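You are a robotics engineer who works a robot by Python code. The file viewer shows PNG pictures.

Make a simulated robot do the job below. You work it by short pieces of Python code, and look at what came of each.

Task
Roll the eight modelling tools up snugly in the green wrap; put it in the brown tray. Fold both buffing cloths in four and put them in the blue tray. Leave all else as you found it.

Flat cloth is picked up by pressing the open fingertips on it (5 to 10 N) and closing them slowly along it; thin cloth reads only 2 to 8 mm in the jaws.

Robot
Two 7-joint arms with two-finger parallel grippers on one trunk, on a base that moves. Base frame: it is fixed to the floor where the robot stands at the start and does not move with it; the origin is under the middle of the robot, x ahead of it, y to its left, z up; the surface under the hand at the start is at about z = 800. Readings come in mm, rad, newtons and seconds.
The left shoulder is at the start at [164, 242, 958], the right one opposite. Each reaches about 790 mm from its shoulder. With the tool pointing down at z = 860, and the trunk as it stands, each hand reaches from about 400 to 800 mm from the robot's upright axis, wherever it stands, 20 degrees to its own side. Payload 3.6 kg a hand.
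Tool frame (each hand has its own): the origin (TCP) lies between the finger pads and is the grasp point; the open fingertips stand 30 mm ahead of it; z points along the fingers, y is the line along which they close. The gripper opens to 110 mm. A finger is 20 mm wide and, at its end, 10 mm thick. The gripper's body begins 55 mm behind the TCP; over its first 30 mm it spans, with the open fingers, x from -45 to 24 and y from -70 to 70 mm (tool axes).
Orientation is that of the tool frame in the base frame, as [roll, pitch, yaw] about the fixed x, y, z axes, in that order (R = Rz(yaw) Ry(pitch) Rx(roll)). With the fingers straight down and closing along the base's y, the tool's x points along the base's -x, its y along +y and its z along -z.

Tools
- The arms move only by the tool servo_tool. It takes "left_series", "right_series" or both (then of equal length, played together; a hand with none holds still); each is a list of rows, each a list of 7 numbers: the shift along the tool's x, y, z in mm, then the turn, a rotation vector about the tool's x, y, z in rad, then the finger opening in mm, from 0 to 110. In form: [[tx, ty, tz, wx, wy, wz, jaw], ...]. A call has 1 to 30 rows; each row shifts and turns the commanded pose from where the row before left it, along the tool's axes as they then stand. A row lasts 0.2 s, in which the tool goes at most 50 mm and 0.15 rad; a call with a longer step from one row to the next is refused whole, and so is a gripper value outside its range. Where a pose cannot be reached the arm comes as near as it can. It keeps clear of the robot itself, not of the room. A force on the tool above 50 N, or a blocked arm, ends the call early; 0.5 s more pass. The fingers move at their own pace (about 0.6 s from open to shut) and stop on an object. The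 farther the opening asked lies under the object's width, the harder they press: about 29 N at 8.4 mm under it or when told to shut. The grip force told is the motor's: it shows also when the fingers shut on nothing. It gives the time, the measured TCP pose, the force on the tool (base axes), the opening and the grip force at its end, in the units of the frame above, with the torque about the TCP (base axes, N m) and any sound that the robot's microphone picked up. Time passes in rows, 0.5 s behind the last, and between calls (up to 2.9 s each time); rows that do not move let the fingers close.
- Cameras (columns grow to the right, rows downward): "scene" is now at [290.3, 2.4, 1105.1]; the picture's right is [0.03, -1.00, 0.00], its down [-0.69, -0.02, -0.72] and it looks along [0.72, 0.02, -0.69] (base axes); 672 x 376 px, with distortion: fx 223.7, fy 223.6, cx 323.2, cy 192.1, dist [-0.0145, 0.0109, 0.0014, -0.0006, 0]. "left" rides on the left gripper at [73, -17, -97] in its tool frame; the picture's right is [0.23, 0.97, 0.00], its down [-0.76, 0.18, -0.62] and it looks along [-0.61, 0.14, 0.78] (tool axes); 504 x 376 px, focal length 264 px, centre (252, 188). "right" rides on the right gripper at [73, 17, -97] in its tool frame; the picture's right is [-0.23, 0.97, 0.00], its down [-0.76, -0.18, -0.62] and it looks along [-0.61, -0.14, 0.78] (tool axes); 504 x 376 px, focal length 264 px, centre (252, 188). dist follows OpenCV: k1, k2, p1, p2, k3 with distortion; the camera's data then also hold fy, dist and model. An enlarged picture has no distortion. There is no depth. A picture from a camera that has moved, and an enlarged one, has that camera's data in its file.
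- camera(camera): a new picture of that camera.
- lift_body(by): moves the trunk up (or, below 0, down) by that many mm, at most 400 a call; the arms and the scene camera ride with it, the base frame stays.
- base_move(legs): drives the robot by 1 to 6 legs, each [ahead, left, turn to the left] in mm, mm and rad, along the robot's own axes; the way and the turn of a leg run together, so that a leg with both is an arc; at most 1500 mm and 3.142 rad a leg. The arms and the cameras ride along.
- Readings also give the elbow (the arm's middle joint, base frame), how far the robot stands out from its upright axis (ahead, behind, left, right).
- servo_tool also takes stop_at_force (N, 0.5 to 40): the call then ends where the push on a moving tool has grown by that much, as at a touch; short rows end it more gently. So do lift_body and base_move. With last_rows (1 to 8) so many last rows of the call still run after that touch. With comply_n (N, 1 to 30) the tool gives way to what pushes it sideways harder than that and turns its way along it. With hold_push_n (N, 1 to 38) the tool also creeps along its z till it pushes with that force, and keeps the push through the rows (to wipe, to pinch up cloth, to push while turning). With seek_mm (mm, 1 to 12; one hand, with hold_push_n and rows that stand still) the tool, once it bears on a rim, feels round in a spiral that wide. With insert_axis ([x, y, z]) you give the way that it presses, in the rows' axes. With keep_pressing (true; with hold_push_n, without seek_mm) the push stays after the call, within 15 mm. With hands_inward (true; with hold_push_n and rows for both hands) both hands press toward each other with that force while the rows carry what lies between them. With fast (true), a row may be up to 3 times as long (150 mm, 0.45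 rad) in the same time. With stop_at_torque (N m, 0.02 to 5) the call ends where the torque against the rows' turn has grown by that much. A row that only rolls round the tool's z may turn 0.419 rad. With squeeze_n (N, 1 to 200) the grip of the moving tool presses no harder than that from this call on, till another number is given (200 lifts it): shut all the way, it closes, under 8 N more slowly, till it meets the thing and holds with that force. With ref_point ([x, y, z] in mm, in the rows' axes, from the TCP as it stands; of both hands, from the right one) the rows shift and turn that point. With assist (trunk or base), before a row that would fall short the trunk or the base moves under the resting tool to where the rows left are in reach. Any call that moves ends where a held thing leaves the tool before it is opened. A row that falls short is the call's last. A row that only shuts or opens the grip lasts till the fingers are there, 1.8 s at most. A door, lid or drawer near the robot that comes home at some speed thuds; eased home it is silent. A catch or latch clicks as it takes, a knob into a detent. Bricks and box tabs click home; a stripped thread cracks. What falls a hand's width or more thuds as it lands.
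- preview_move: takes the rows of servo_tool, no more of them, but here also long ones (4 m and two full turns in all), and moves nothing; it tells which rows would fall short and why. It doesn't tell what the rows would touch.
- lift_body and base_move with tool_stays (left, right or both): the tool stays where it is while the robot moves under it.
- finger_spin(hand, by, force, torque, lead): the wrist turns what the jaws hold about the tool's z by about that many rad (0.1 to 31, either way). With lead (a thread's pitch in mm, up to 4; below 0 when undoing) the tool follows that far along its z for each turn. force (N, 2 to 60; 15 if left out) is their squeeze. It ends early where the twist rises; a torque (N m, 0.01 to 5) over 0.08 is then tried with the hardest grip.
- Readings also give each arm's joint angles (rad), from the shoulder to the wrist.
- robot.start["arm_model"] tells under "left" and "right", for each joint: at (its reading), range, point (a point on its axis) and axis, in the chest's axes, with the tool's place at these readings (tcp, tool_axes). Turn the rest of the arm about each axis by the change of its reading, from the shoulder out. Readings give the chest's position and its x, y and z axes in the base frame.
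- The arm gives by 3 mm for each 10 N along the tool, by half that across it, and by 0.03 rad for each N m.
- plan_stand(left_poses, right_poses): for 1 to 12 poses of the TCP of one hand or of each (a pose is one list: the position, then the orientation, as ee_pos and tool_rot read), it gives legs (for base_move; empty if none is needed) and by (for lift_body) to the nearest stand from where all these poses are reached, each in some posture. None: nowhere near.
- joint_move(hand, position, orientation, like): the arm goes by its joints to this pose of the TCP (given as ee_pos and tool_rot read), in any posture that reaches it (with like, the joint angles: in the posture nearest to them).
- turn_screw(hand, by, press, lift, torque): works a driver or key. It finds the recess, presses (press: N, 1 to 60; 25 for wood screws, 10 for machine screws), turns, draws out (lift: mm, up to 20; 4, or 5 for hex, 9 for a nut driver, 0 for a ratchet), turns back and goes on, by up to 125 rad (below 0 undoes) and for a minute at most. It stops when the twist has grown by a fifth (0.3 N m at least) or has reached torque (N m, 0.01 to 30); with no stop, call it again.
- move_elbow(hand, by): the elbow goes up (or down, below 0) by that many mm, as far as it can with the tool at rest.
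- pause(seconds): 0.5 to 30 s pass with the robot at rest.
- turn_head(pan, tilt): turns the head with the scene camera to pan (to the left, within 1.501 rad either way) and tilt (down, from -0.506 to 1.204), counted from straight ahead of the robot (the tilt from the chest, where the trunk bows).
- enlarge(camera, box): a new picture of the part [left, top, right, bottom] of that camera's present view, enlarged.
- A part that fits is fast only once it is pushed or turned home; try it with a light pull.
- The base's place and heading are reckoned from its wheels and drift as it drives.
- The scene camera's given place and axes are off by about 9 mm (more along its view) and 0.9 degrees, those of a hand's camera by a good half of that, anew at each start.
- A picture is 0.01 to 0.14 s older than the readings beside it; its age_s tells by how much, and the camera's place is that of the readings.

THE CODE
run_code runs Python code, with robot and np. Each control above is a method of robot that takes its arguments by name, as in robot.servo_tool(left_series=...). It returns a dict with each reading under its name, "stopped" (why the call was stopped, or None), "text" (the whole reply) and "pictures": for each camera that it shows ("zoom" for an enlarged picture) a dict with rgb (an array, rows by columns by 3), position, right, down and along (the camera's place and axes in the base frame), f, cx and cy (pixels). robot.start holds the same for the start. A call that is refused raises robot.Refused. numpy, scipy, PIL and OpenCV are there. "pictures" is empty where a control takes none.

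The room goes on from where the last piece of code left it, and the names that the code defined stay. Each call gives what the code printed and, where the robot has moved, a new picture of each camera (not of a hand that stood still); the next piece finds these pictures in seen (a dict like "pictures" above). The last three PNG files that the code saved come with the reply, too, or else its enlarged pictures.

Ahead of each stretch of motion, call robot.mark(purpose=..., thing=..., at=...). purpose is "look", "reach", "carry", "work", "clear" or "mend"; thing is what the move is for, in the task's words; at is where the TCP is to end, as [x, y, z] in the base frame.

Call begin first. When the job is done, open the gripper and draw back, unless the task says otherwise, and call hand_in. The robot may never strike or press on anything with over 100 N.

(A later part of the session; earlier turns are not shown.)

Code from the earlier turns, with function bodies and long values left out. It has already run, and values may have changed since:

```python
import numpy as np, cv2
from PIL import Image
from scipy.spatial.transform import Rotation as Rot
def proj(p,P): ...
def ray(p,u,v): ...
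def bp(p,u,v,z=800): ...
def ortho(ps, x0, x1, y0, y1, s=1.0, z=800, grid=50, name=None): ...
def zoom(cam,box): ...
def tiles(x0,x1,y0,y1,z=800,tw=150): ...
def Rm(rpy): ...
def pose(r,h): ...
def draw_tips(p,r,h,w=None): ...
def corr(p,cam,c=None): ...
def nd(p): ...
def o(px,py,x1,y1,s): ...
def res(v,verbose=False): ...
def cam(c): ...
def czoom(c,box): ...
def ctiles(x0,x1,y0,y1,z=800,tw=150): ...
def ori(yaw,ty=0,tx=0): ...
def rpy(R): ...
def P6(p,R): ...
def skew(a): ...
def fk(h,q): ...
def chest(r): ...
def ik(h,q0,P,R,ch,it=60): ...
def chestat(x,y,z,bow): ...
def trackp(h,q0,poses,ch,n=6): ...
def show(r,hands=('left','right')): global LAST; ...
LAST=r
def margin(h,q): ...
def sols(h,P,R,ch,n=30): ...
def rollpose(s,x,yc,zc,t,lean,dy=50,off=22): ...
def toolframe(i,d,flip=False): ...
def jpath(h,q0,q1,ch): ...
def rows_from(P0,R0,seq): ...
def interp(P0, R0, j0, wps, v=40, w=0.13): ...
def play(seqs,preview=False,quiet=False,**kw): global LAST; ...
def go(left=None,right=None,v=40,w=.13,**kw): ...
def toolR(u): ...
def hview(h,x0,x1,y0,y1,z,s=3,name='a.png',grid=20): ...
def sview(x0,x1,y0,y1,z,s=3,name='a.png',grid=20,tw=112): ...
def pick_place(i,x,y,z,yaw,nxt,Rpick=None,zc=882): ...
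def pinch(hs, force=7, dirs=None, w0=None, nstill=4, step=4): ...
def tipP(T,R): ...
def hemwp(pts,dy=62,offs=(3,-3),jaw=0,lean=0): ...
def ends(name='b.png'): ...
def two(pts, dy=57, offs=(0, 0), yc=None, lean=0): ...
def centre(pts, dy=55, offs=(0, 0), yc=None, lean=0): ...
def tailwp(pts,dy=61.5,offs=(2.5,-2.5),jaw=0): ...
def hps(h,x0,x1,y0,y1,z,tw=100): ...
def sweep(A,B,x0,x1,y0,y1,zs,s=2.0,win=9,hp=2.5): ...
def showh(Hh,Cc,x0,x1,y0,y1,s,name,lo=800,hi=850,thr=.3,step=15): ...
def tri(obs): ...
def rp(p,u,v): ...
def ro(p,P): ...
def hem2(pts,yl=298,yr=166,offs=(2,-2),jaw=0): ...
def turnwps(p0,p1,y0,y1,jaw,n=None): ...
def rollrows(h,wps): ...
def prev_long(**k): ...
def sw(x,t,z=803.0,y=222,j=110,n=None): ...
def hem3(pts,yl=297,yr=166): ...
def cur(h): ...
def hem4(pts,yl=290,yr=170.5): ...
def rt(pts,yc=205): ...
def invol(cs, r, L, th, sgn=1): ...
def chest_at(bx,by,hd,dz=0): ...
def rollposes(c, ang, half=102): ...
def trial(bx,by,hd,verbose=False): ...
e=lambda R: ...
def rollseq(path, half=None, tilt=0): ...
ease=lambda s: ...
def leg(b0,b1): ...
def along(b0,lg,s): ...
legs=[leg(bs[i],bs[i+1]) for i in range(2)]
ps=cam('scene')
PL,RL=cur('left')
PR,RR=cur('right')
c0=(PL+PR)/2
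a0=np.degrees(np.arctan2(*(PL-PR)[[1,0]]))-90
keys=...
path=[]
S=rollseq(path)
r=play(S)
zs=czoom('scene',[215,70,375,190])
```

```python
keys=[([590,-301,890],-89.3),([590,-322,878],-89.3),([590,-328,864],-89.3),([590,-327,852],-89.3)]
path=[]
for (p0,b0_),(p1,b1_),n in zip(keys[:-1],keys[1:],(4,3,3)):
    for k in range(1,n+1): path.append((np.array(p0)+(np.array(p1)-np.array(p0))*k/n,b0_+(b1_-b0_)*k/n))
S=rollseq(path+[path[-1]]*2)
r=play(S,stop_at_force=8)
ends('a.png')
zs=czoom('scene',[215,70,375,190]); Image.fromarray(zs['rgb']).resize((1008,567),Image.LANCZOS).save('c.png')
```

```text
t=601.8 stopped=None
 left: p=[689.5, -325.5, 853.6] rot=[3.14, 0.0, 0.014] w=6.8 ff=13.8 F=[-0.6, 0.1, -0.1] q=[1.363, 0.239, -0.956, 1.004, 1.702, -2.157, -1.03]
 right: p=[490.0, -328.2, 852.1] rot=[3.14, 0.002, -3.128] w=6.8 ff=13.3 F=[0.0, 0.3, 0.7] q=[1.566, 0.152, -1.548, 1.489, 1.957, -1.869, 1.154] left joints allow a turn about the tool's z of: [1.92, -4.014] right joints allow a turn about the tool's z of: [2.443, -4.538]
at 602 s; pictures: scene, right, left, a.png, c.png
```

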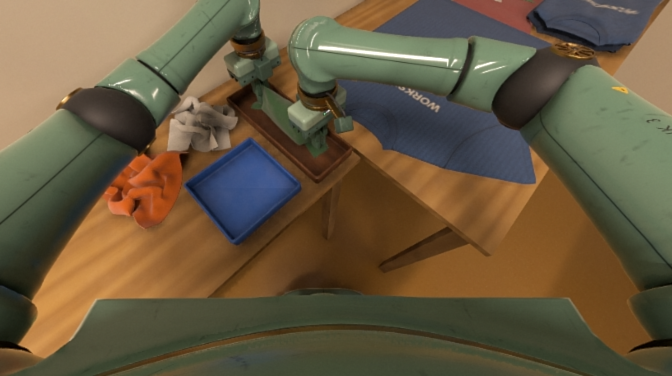

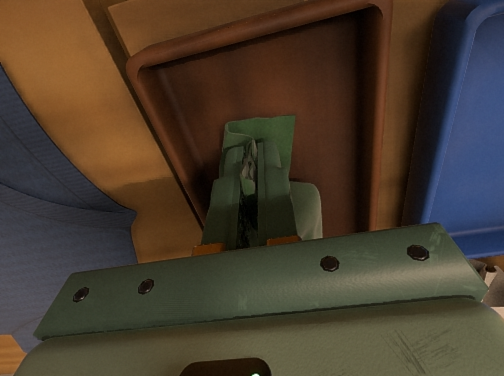

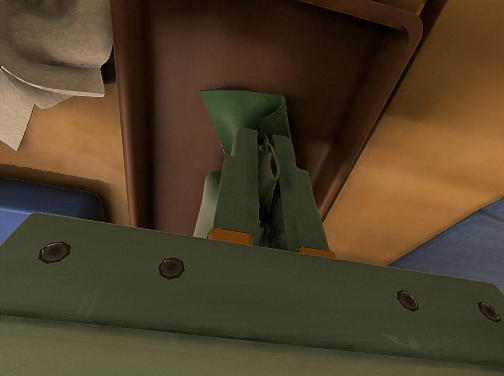

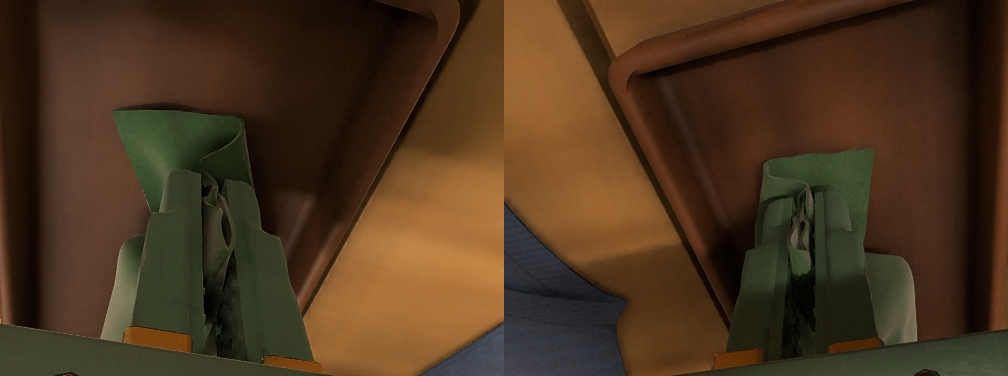

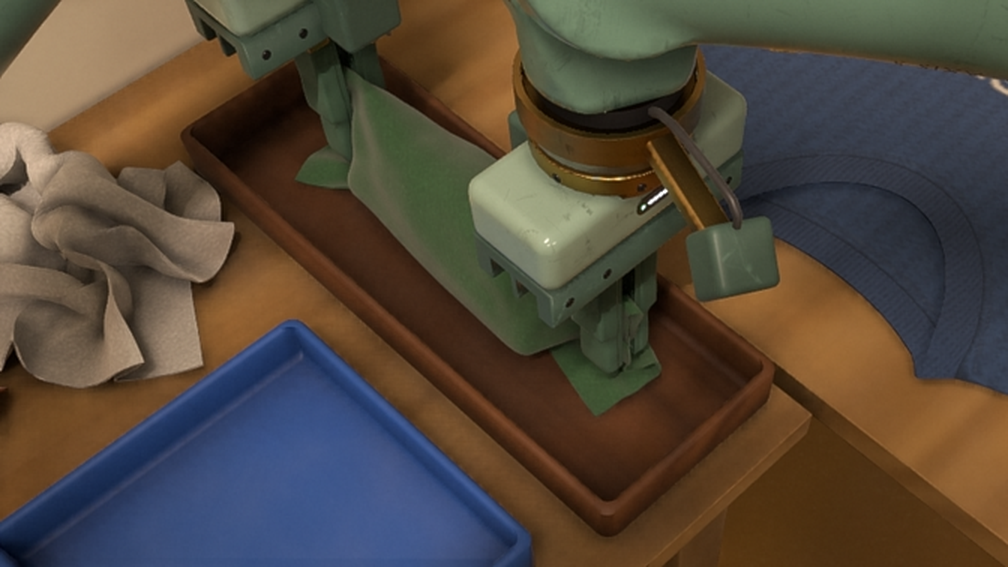

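```python
S=rollseq([([590,-327,z_],-89.3) for z_ in (849,846,844)])
r=play(S,stop_at_force=6,quiet=True)
robot.mark(purpose='clear',thing='rolled wrap',at=[590,-322,930])
PL,RL=cur('left'); PR,RR=cur('right')
L=[(PL,RL,22,3),(PL+[2,0,0],RL,50,4),(PL+[12,0,12],RL,58,2),(PL+[22,4,80],RL,58,3)]
Rr=[(PR,RR,22,3),(PR+[-2,0,0],RR,50,4),(PR+[-12,0,12],RR,58,2),(PR+[-26,4,80],RR,58,3)]
go(left=L,right=Rr,preview=True)
r=go(left=L,right=Rr,squeeze_n=200)
ends('a.png')
zs=czoom('scene',[215,70,375,190]); Image.fromarray(zs['rgb']).resize((1008,567),Image.LANCZOS).save('c.png')
```

```text
every row is in reach
t=607.6 stopped=None
 left: p=[711.9, -322.9, 924.3] rot=[-3.133, -0.002, 0.009] w=58.0 ff=0.1 F=[-0.2, 0.1, 0.0] q=[1.504, 0.237, -0.934, 0.935, 1.862, -2.337, -0.97]
 right: p=[463.9, -325.0, 922.8] rot=[-3.134, -0.003, -3.134] w=58.0 ff=0.1 F=[0.0, 0.4, 0.0] q=[1.74, 0.222, -1.552, 1.66, 2.159, -1.941, 1.297] left joints allow a turn about the tool's z of: [2.094, -4.189] right joints allow a turn about the tool's z of: [2.618, -4.712]
at 608 s; pictures: scene, right, left, a.png, c.png
```

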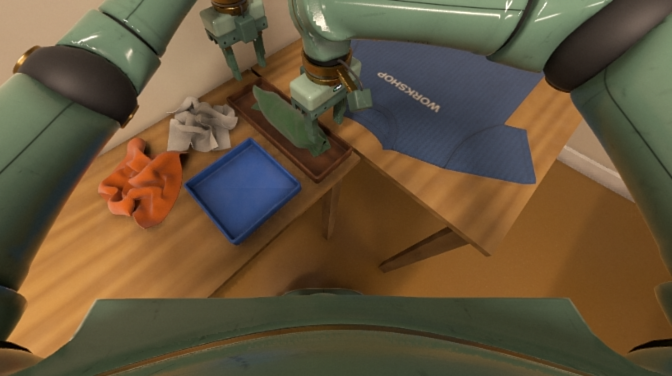

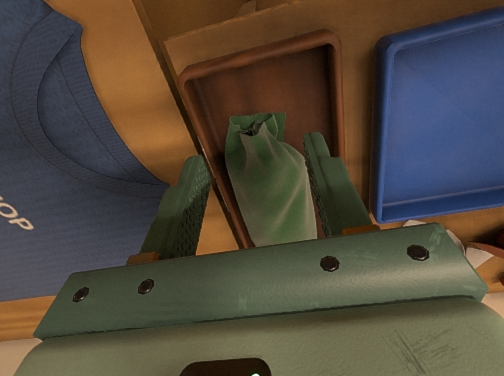

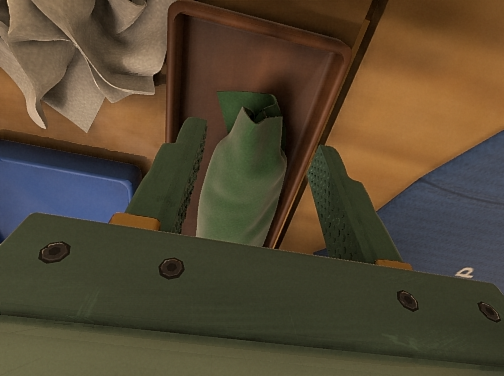

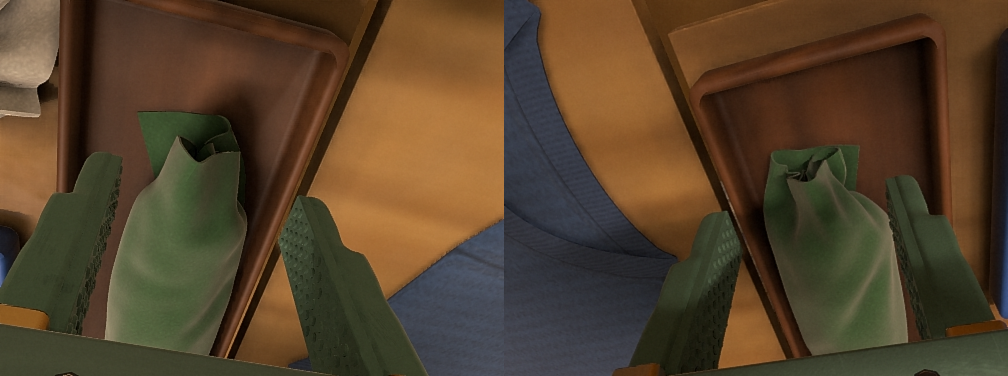

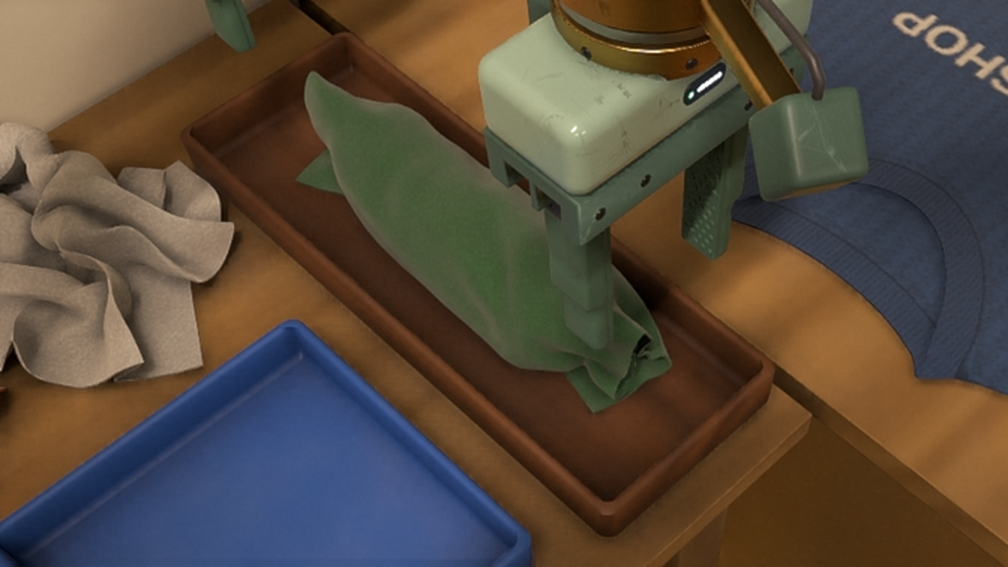

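```python
hview('right',440,680,-390,-240,825,s=4,name='a.png',grid=10)
hview('left',520,760,-390,-240,825,s=4,name='b.png',grid=10)
zl=czoom('left',[170,70,330,190]); zr=czoom('right',[180,90,340,210]); Image.fromarray(np.hstack([zl['rgb'],zr['rgb']])).save('c.png')
```

```text
at 608 s; pictures: a.png, b.png, c.png
```

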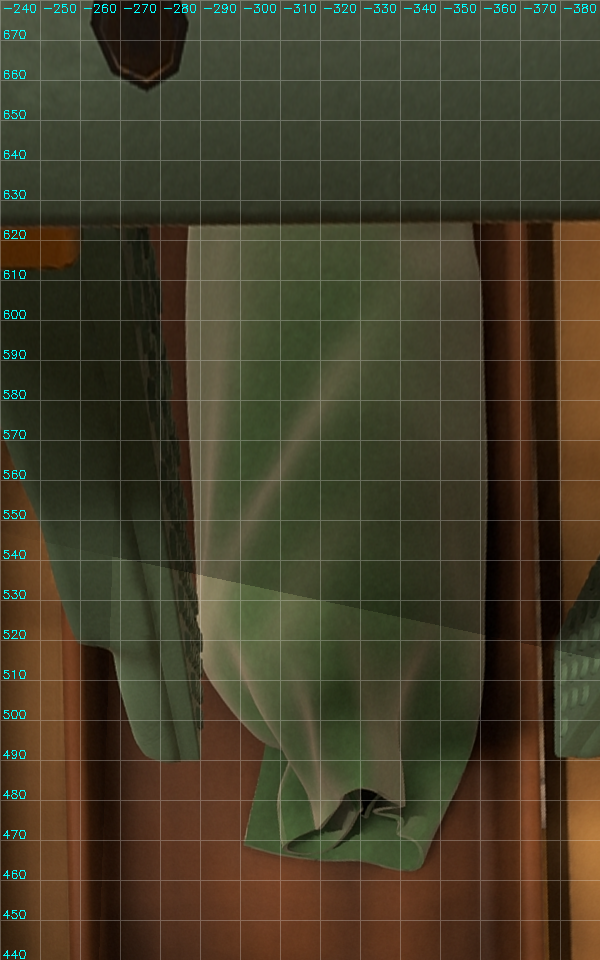

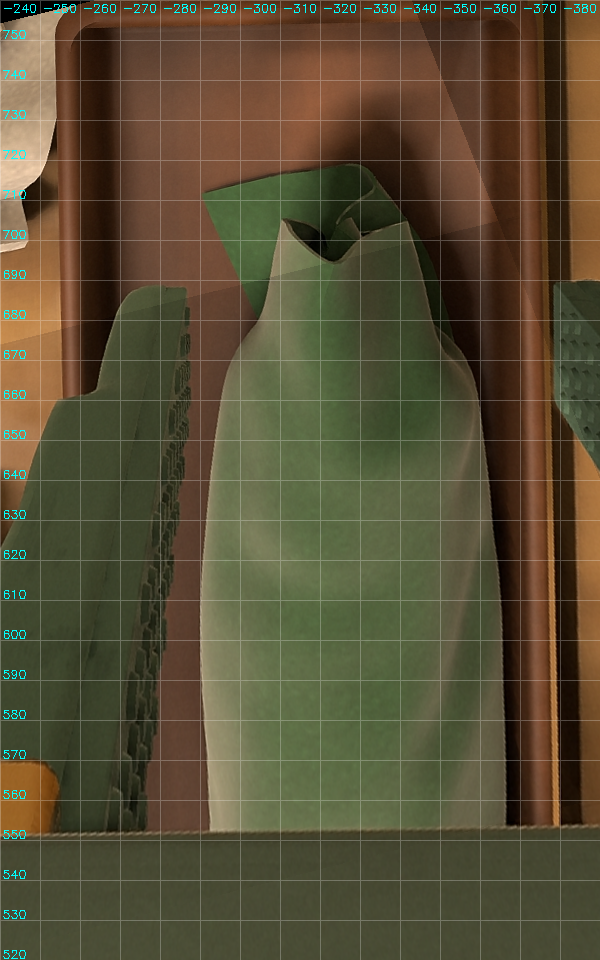

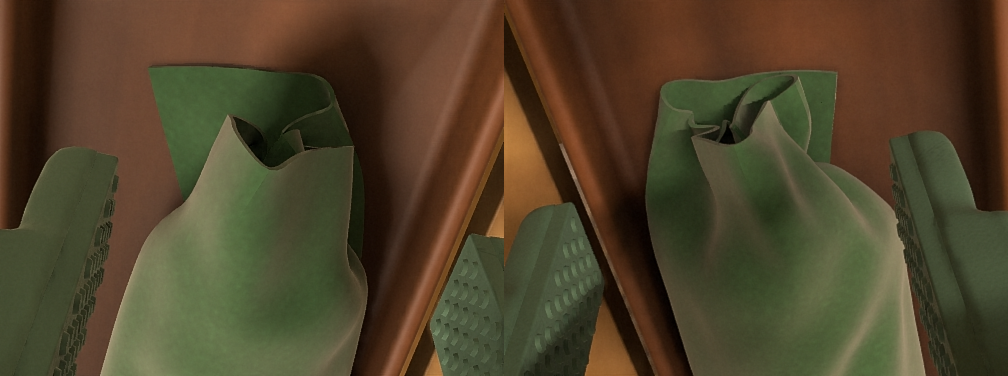

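```python
zo=czoom('scene',[88,125,200,235]); Image.fromarray(zo['rgb']).resize((1344,756),Image.LANCZOS).save('a.png')
zw=czoom('scene',[150,90,262,160]); Image.fromarray(zw['rgb']).resize((1344,756),Image.LANCZOS).save('b.png')
sview(540,850,-290,130,810,s=3,name='c.png',grid=20)
```

```text
at 608 s; pictures: a.png, b.png, c.png
```

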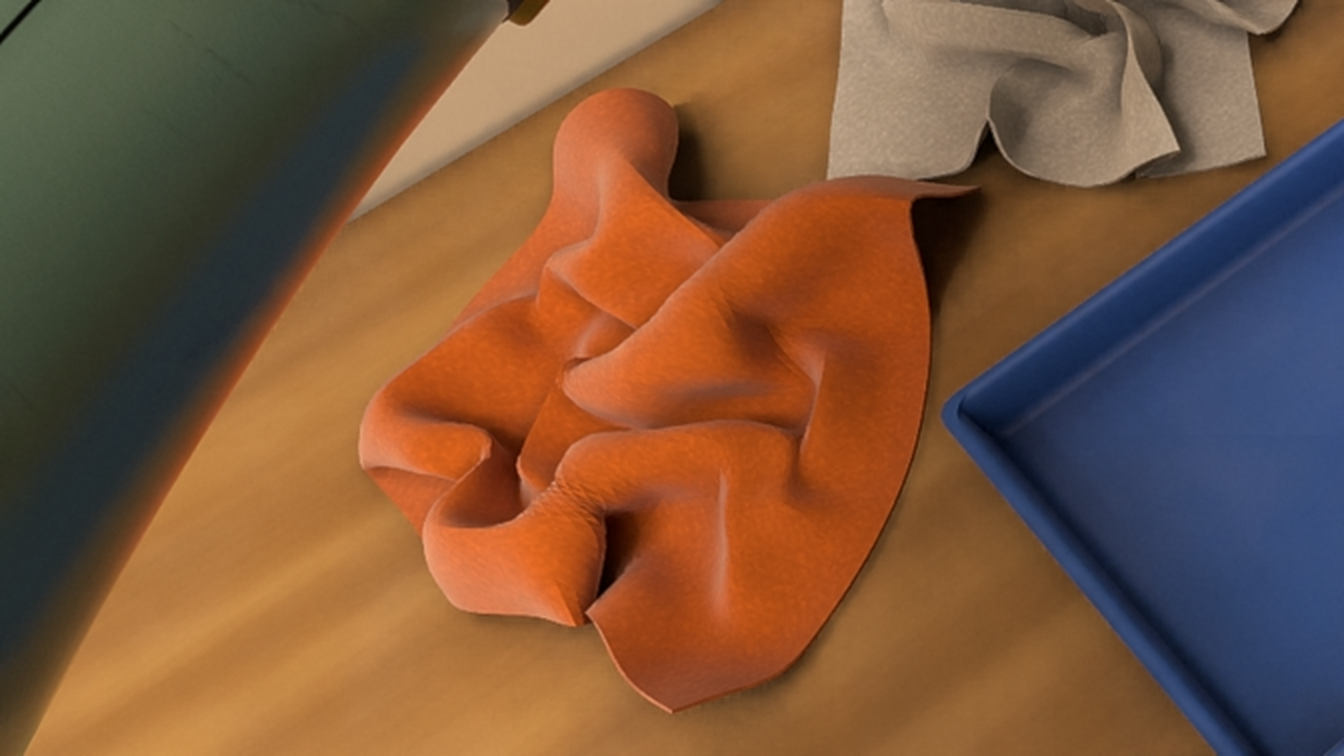

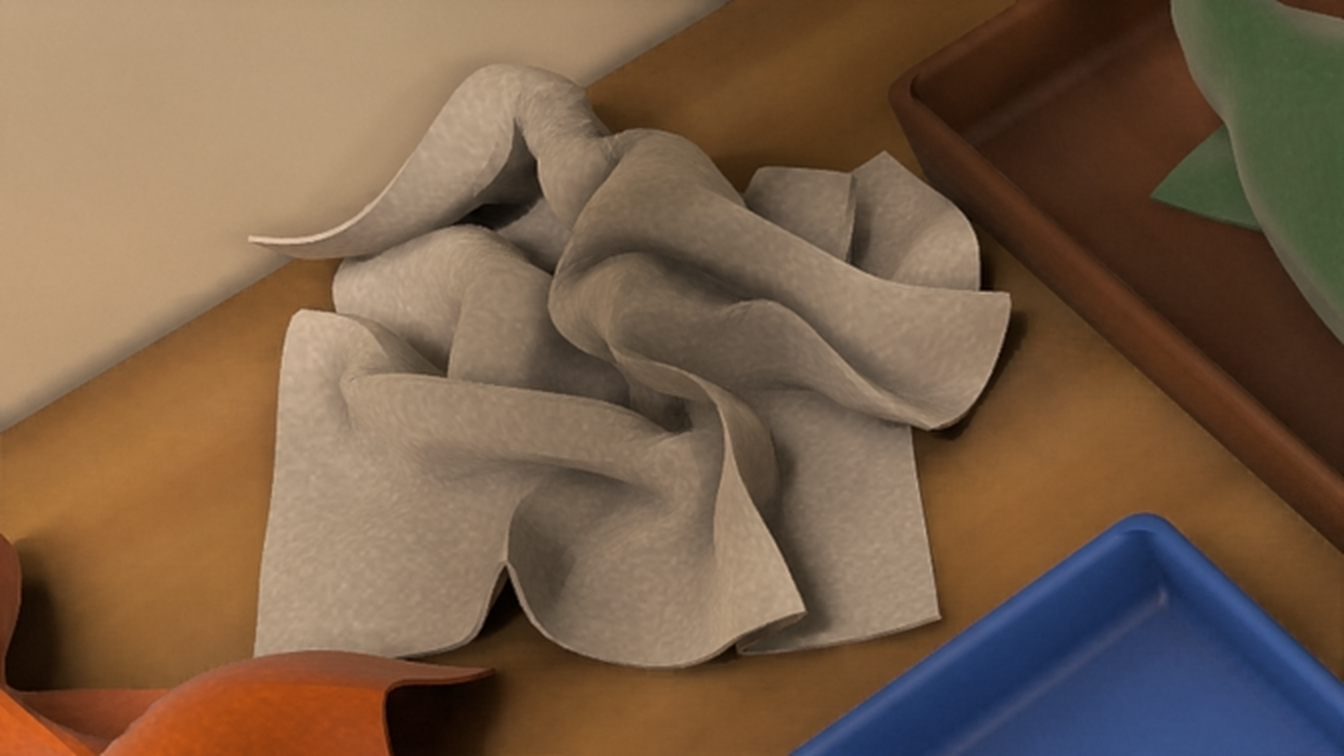

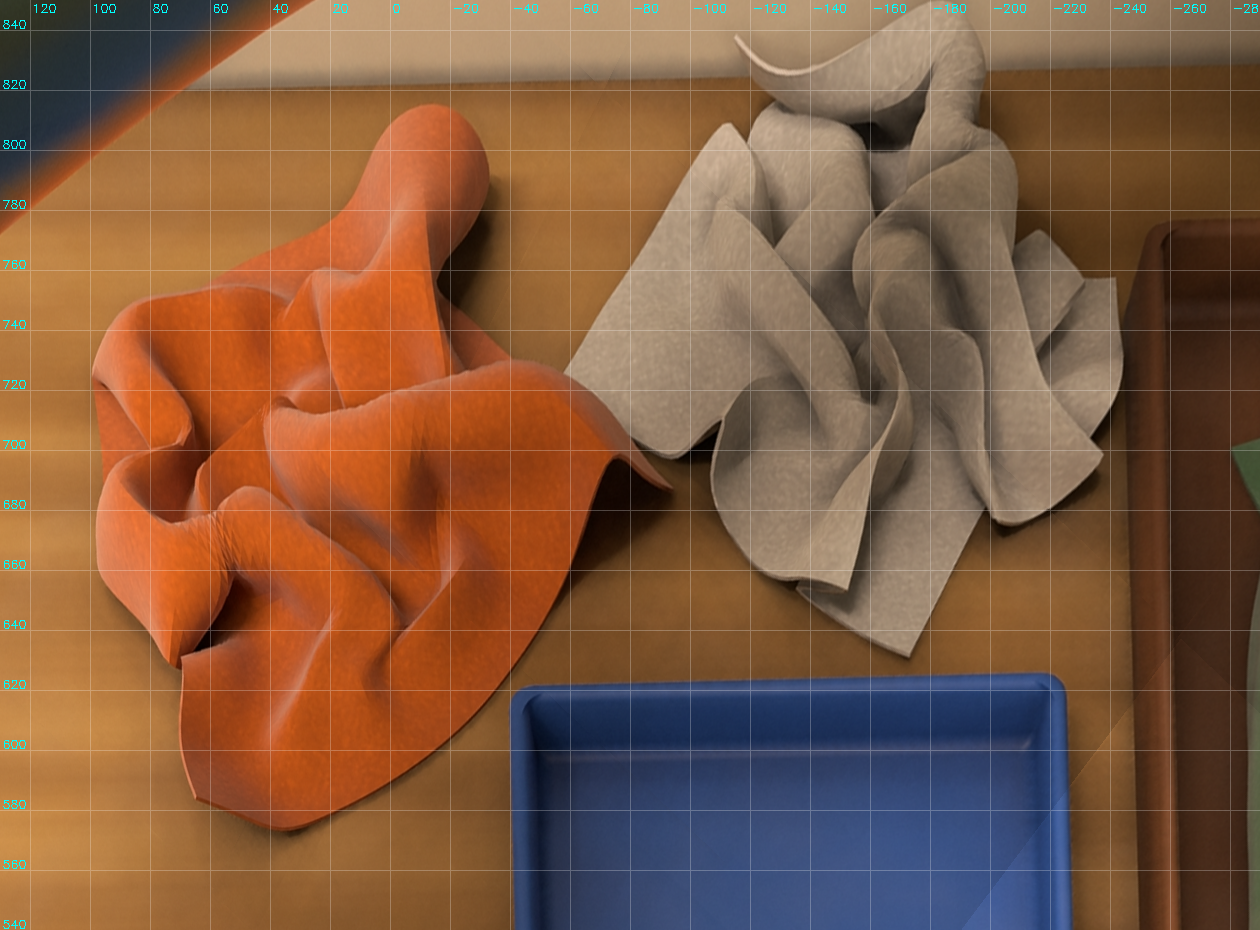

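```python
OLD=dict(zo=zo,zw=zw)
b=LAST['robot x, y, heading']; hd=np.degrees(b[2])
def rel(a,l,z): return np.r_[Rot.from_euler('z',b[2]).apply([a,l,0])[:2]+b[:2],z]
robot.mark(purpose='reach',thing='orange buffing cloth',at=[600,120,950])
L=[(rel(470,120,950),ori(90+hd),40,8)]; Rr=[(rel(525,-115,950),ori(-90+hd),40,8)]
go(left=L,right=Rr,preview=True)
r=go(left=L,right=Rr,quiet=True)
r=robot.base_move(legs=[leg(LAST['robot x, y, heading'],[128,0,0])]); show(r); print(r['robot x, y, heading'])
sview(520,850,-290,160,810,s=2.8,name='c.png',grid=20)
pl=cam('left'); pr=cam('right')
Image.fromarray(pl['rgb']).resize((1008,752),Image.LANCZOS).save('a.png'); Image.fromarray(pr['rgb']).resize((1008,752),Image.LANCZOS).save('b.png')
```

```text
every row is in reach
t=612.3 stopped=None
 left: p=[600.6, 109.9, 949.9] rot=[3.14, 0.003, 1.55] w=39.0 ff=0.1 F=[-0.3, -0.1, 0.0] q=[1.618, 0.569, -1.321, 1.913, 2.274, -2.204, 0.525]
 right: p=[651.0, -126.7, 949.4] rot=[3.138, 0.002, -1.592] w=39.0 ff=0.0 F=[-0.5, -0.1, 0.3] q=[1.637, 0.49, -1.325, 1.662, 2.238, -2.194, 0.351]
[130.7, 3.1, -0.025]
at 612 s; pictures: scene, right, left, c.png, a.png, b.png
```

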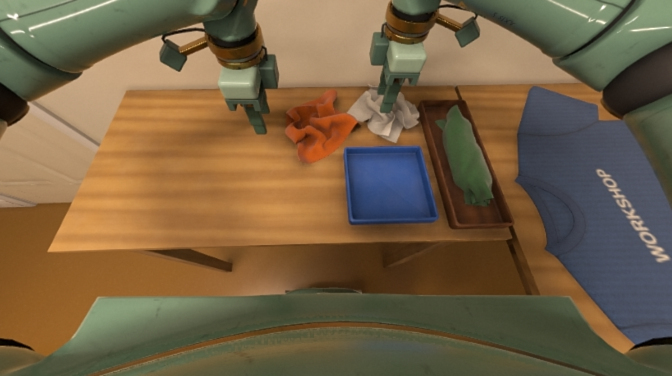

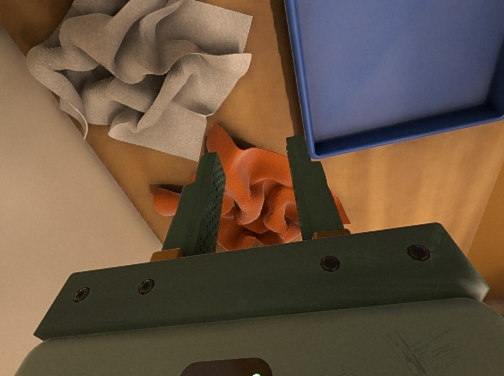

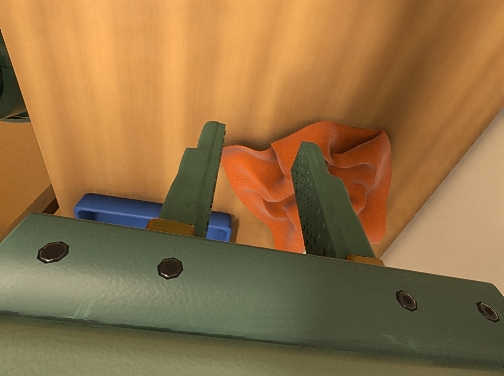

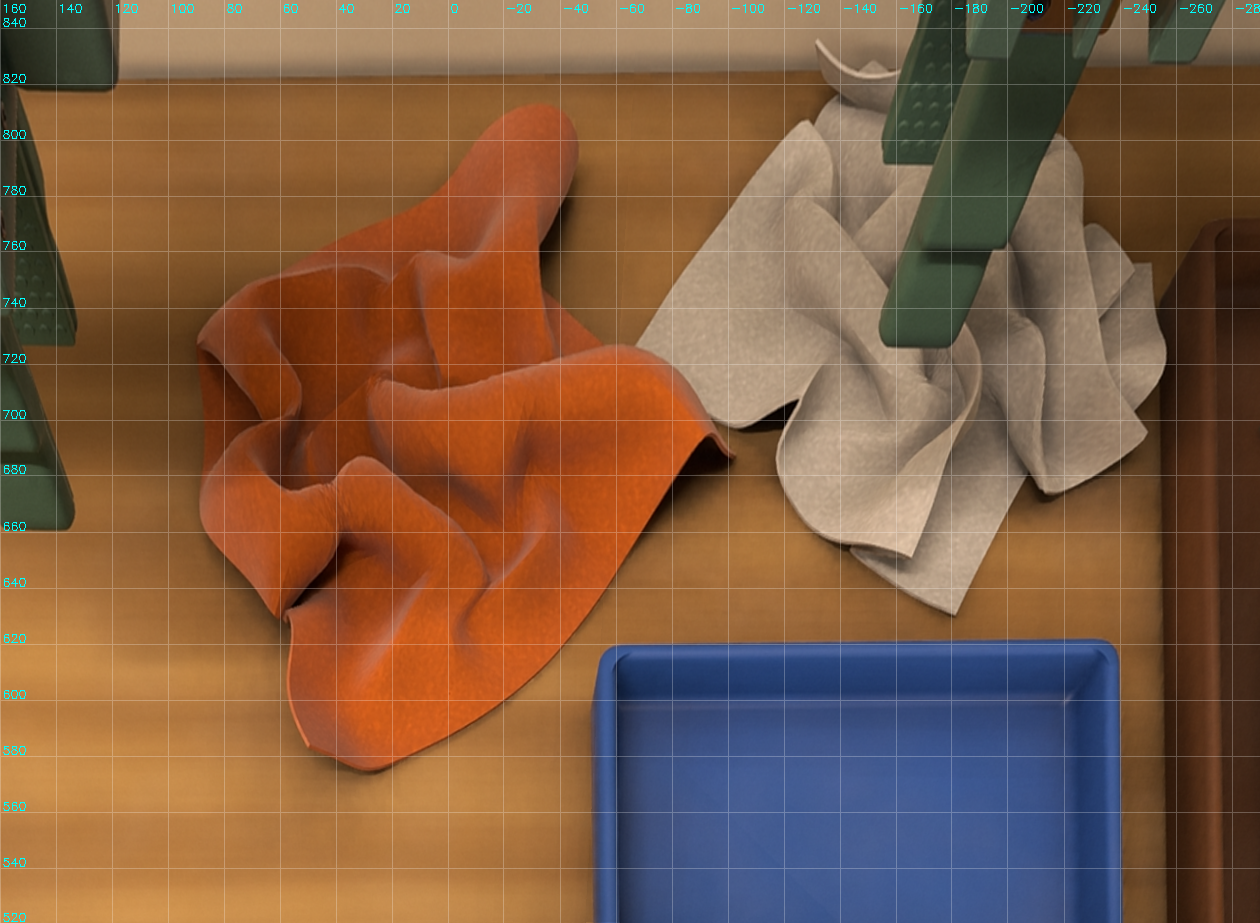

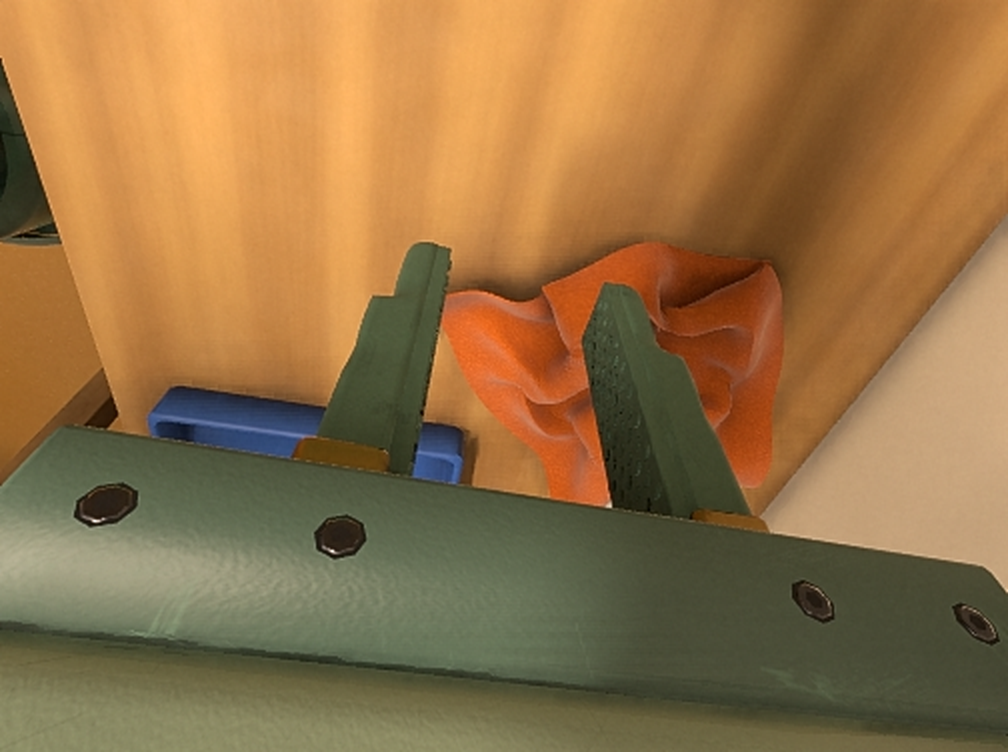

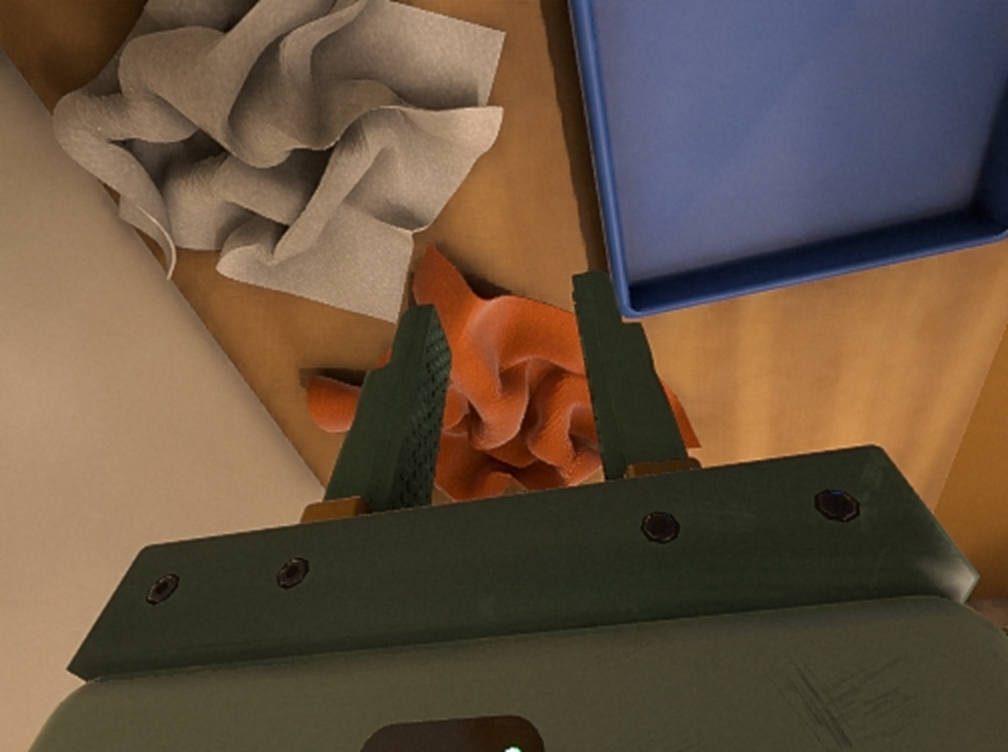

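```python
zs=czoom('scene',[275,88,375,168]); 
zl=czoom('left',[200,105,400,255]); zr=czoom('right',[140,100,360,265])
def big(p,name,k=2): Image.fromarray(p['rgb']).resize((p['rgb'].shape[1]*k,p['rgb'].shape[0]*k),Image.LANCZOS).save(name)
big(zs,'a.png'); big(zl,'b.png'); big(zr,'c.png')
```

```text
at 612 s; pictures: a.png, b.png, c.png
```

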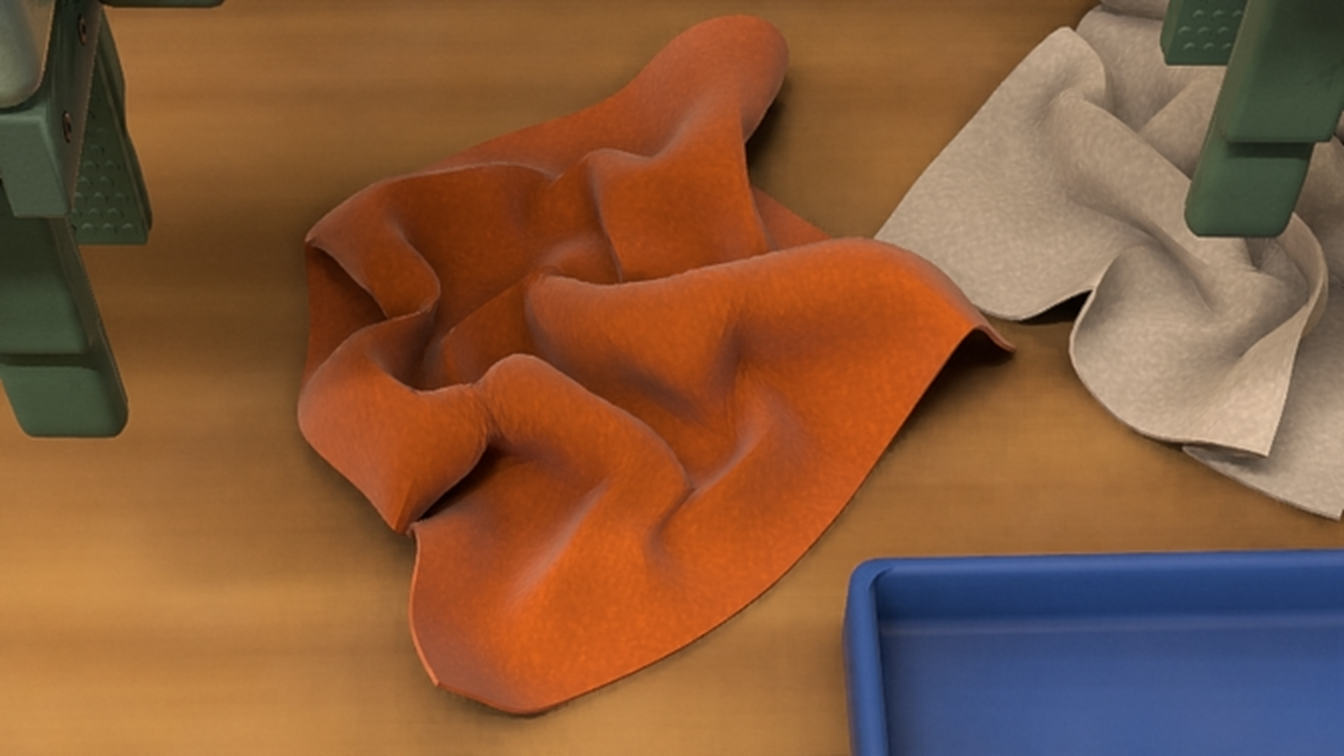

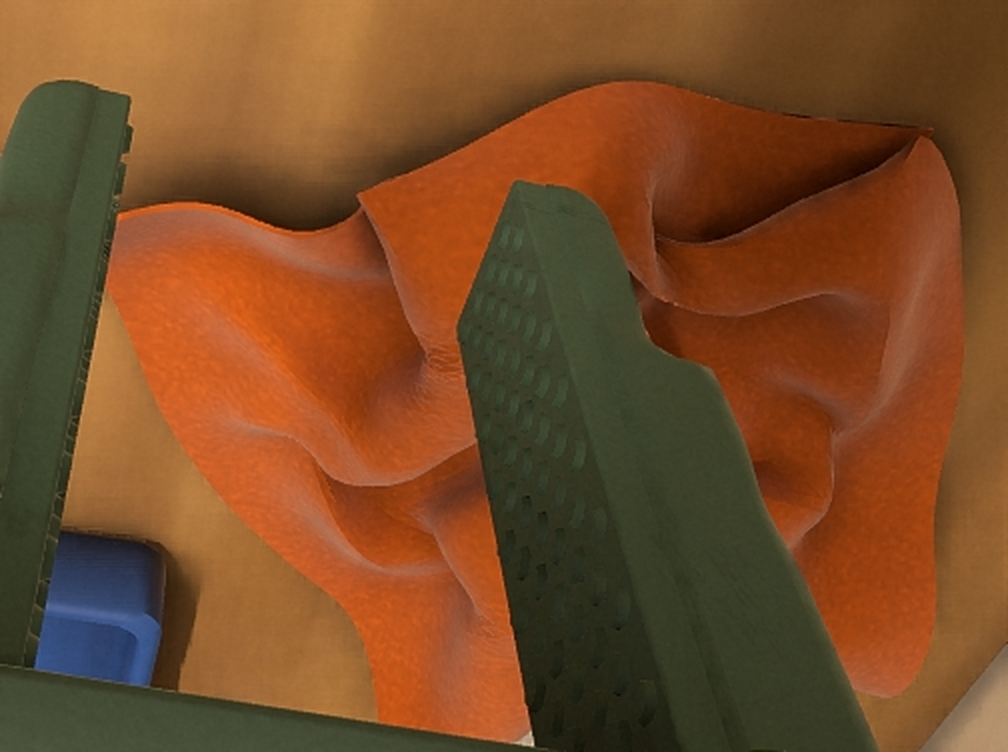

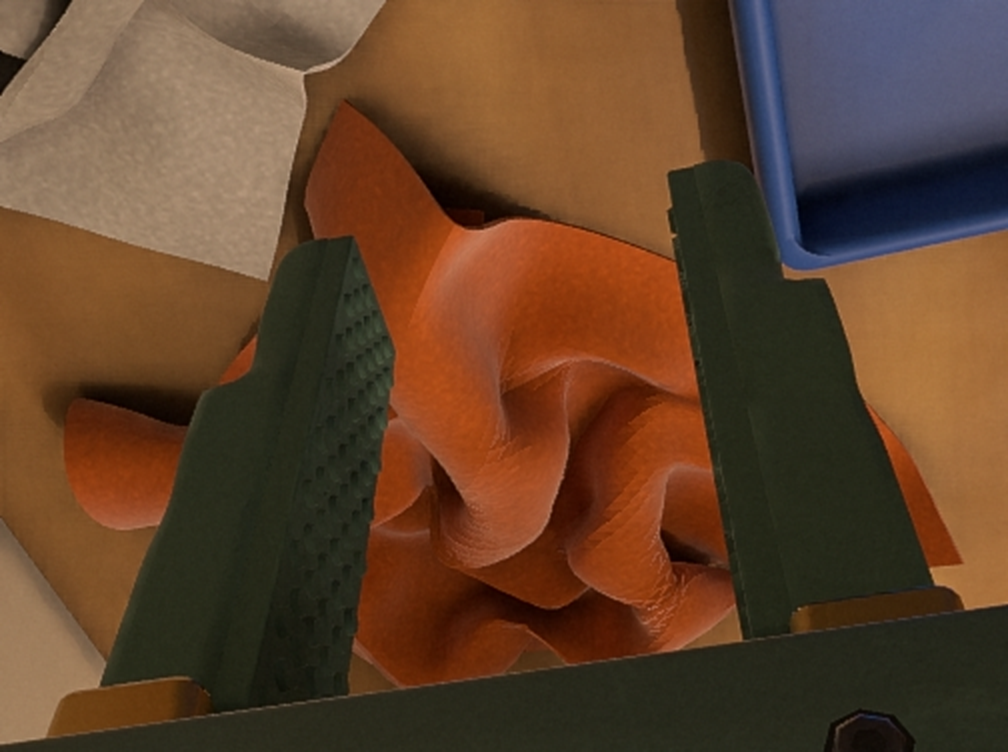

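```python
H=lambda p,u,v: rp(p,u/2,v/2)
print('A',tri([H(zs,437,684),H(zr,961,563)]))
print('B',tri([H(zs,1014,350),H(zr,346,100)]))
print('B ridge',tri([H(zs,975,328),H(zr,455,228)]))
print('A side end',tri([H(zs,414,530),H(zl,358,205)]))
print('A side mid',tri([H(zs,410,610),H(zl,200,202)]))
print('fold tip',tri([H(zs,402,532),H(zl,359,194)]))
print('left far',tri([H(zs,307,240),H(zl,922,138)]))
print('B far edge',tri([H(zs,880,240),H(zr,306,200)]))
for u,v in[(530,713),(650,668),(760,598),(850,498),(905,418)]: print(np.round(bp(zs,u/2,v/2,803)))
print('hidden corner',np.round(bp(zr,484/2,211/2,802)))
```

```text
A (array([573. ,  47.9, 825.9]), [0.0, 0.0])
B (array([ 697.6, -105.8,  797. ]), [0.4, 0.4])
B ridge (array([675.4, -87.7, 831.6]), [0.3, 0.3])
A side end (array([626. ,  56.2, 814.6]), [0.2, 0.2])
A side mid (array([595.2,  55.5, 823.8]), [0.4, 0.4])
fold tip (array([625.3,  59.1, 815.1]), [0.0, 0.0])
left far (array([730.8,  89.6, 807. ]), [0.4, 0.4])
B far edge (array([722.7, -76.3, 800.4]), [11.3, 11.3])
[579.  27. 803.]
[592.  -3. 803.]
[613. -32. 803.]
[644. -57. 803.]
[670. -73. 803.]
hidden corner [674. -74. 802.]
at 612 s; pictures: none, as the robot has not moved
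```

```python
robot.mark(purpose='reach',thing='orange buffing cloth',at=[588,36,833])
L=[([586,42,882],ori(110),24,6)]; Rr=[([690,-88,888],ori(-42),24,6)]
go(left=L,right=Rr,preview=True)
r=go(left=L,right=Rr)
zl=czoom('left',[150,50,390,230]); zr=czoom('right',[130,50,370,230]); zs=czoom('scene',[275,88,375,168])
big(zs,'a.png'); big(zl,'b.png'); big(zr,'c.png')
```

```text
every row is in reach
t=614.1 stopped=None
 left: p=[585.6, 41.6, 882.4] rot=[-3.142, -0.002, 1.922] w=23.4 ff=0.1 F=[-0.1, -0.2, 0.5] q=[1.538, 0.379, -1.452, 1.833, 2.042, -2.035, 0.911]
 right: p=[689.7, -88.1, 888.6] rot=[3.136, 0.0, -0.734] w=24.0 ff=0.1 F=[-0.7, -0.1, 0.4] q=[1.401, 0.265, -1.127, 1.391, 1.977, -2.297, -0.6] left joints allow a turn about the tool's z of: [4.363, -2.793] right joints allow a turn about the tool's z of: [3.84, -2.618]
at 614 s; pictures: scene, right, left, a.png, b.png, c.png
```

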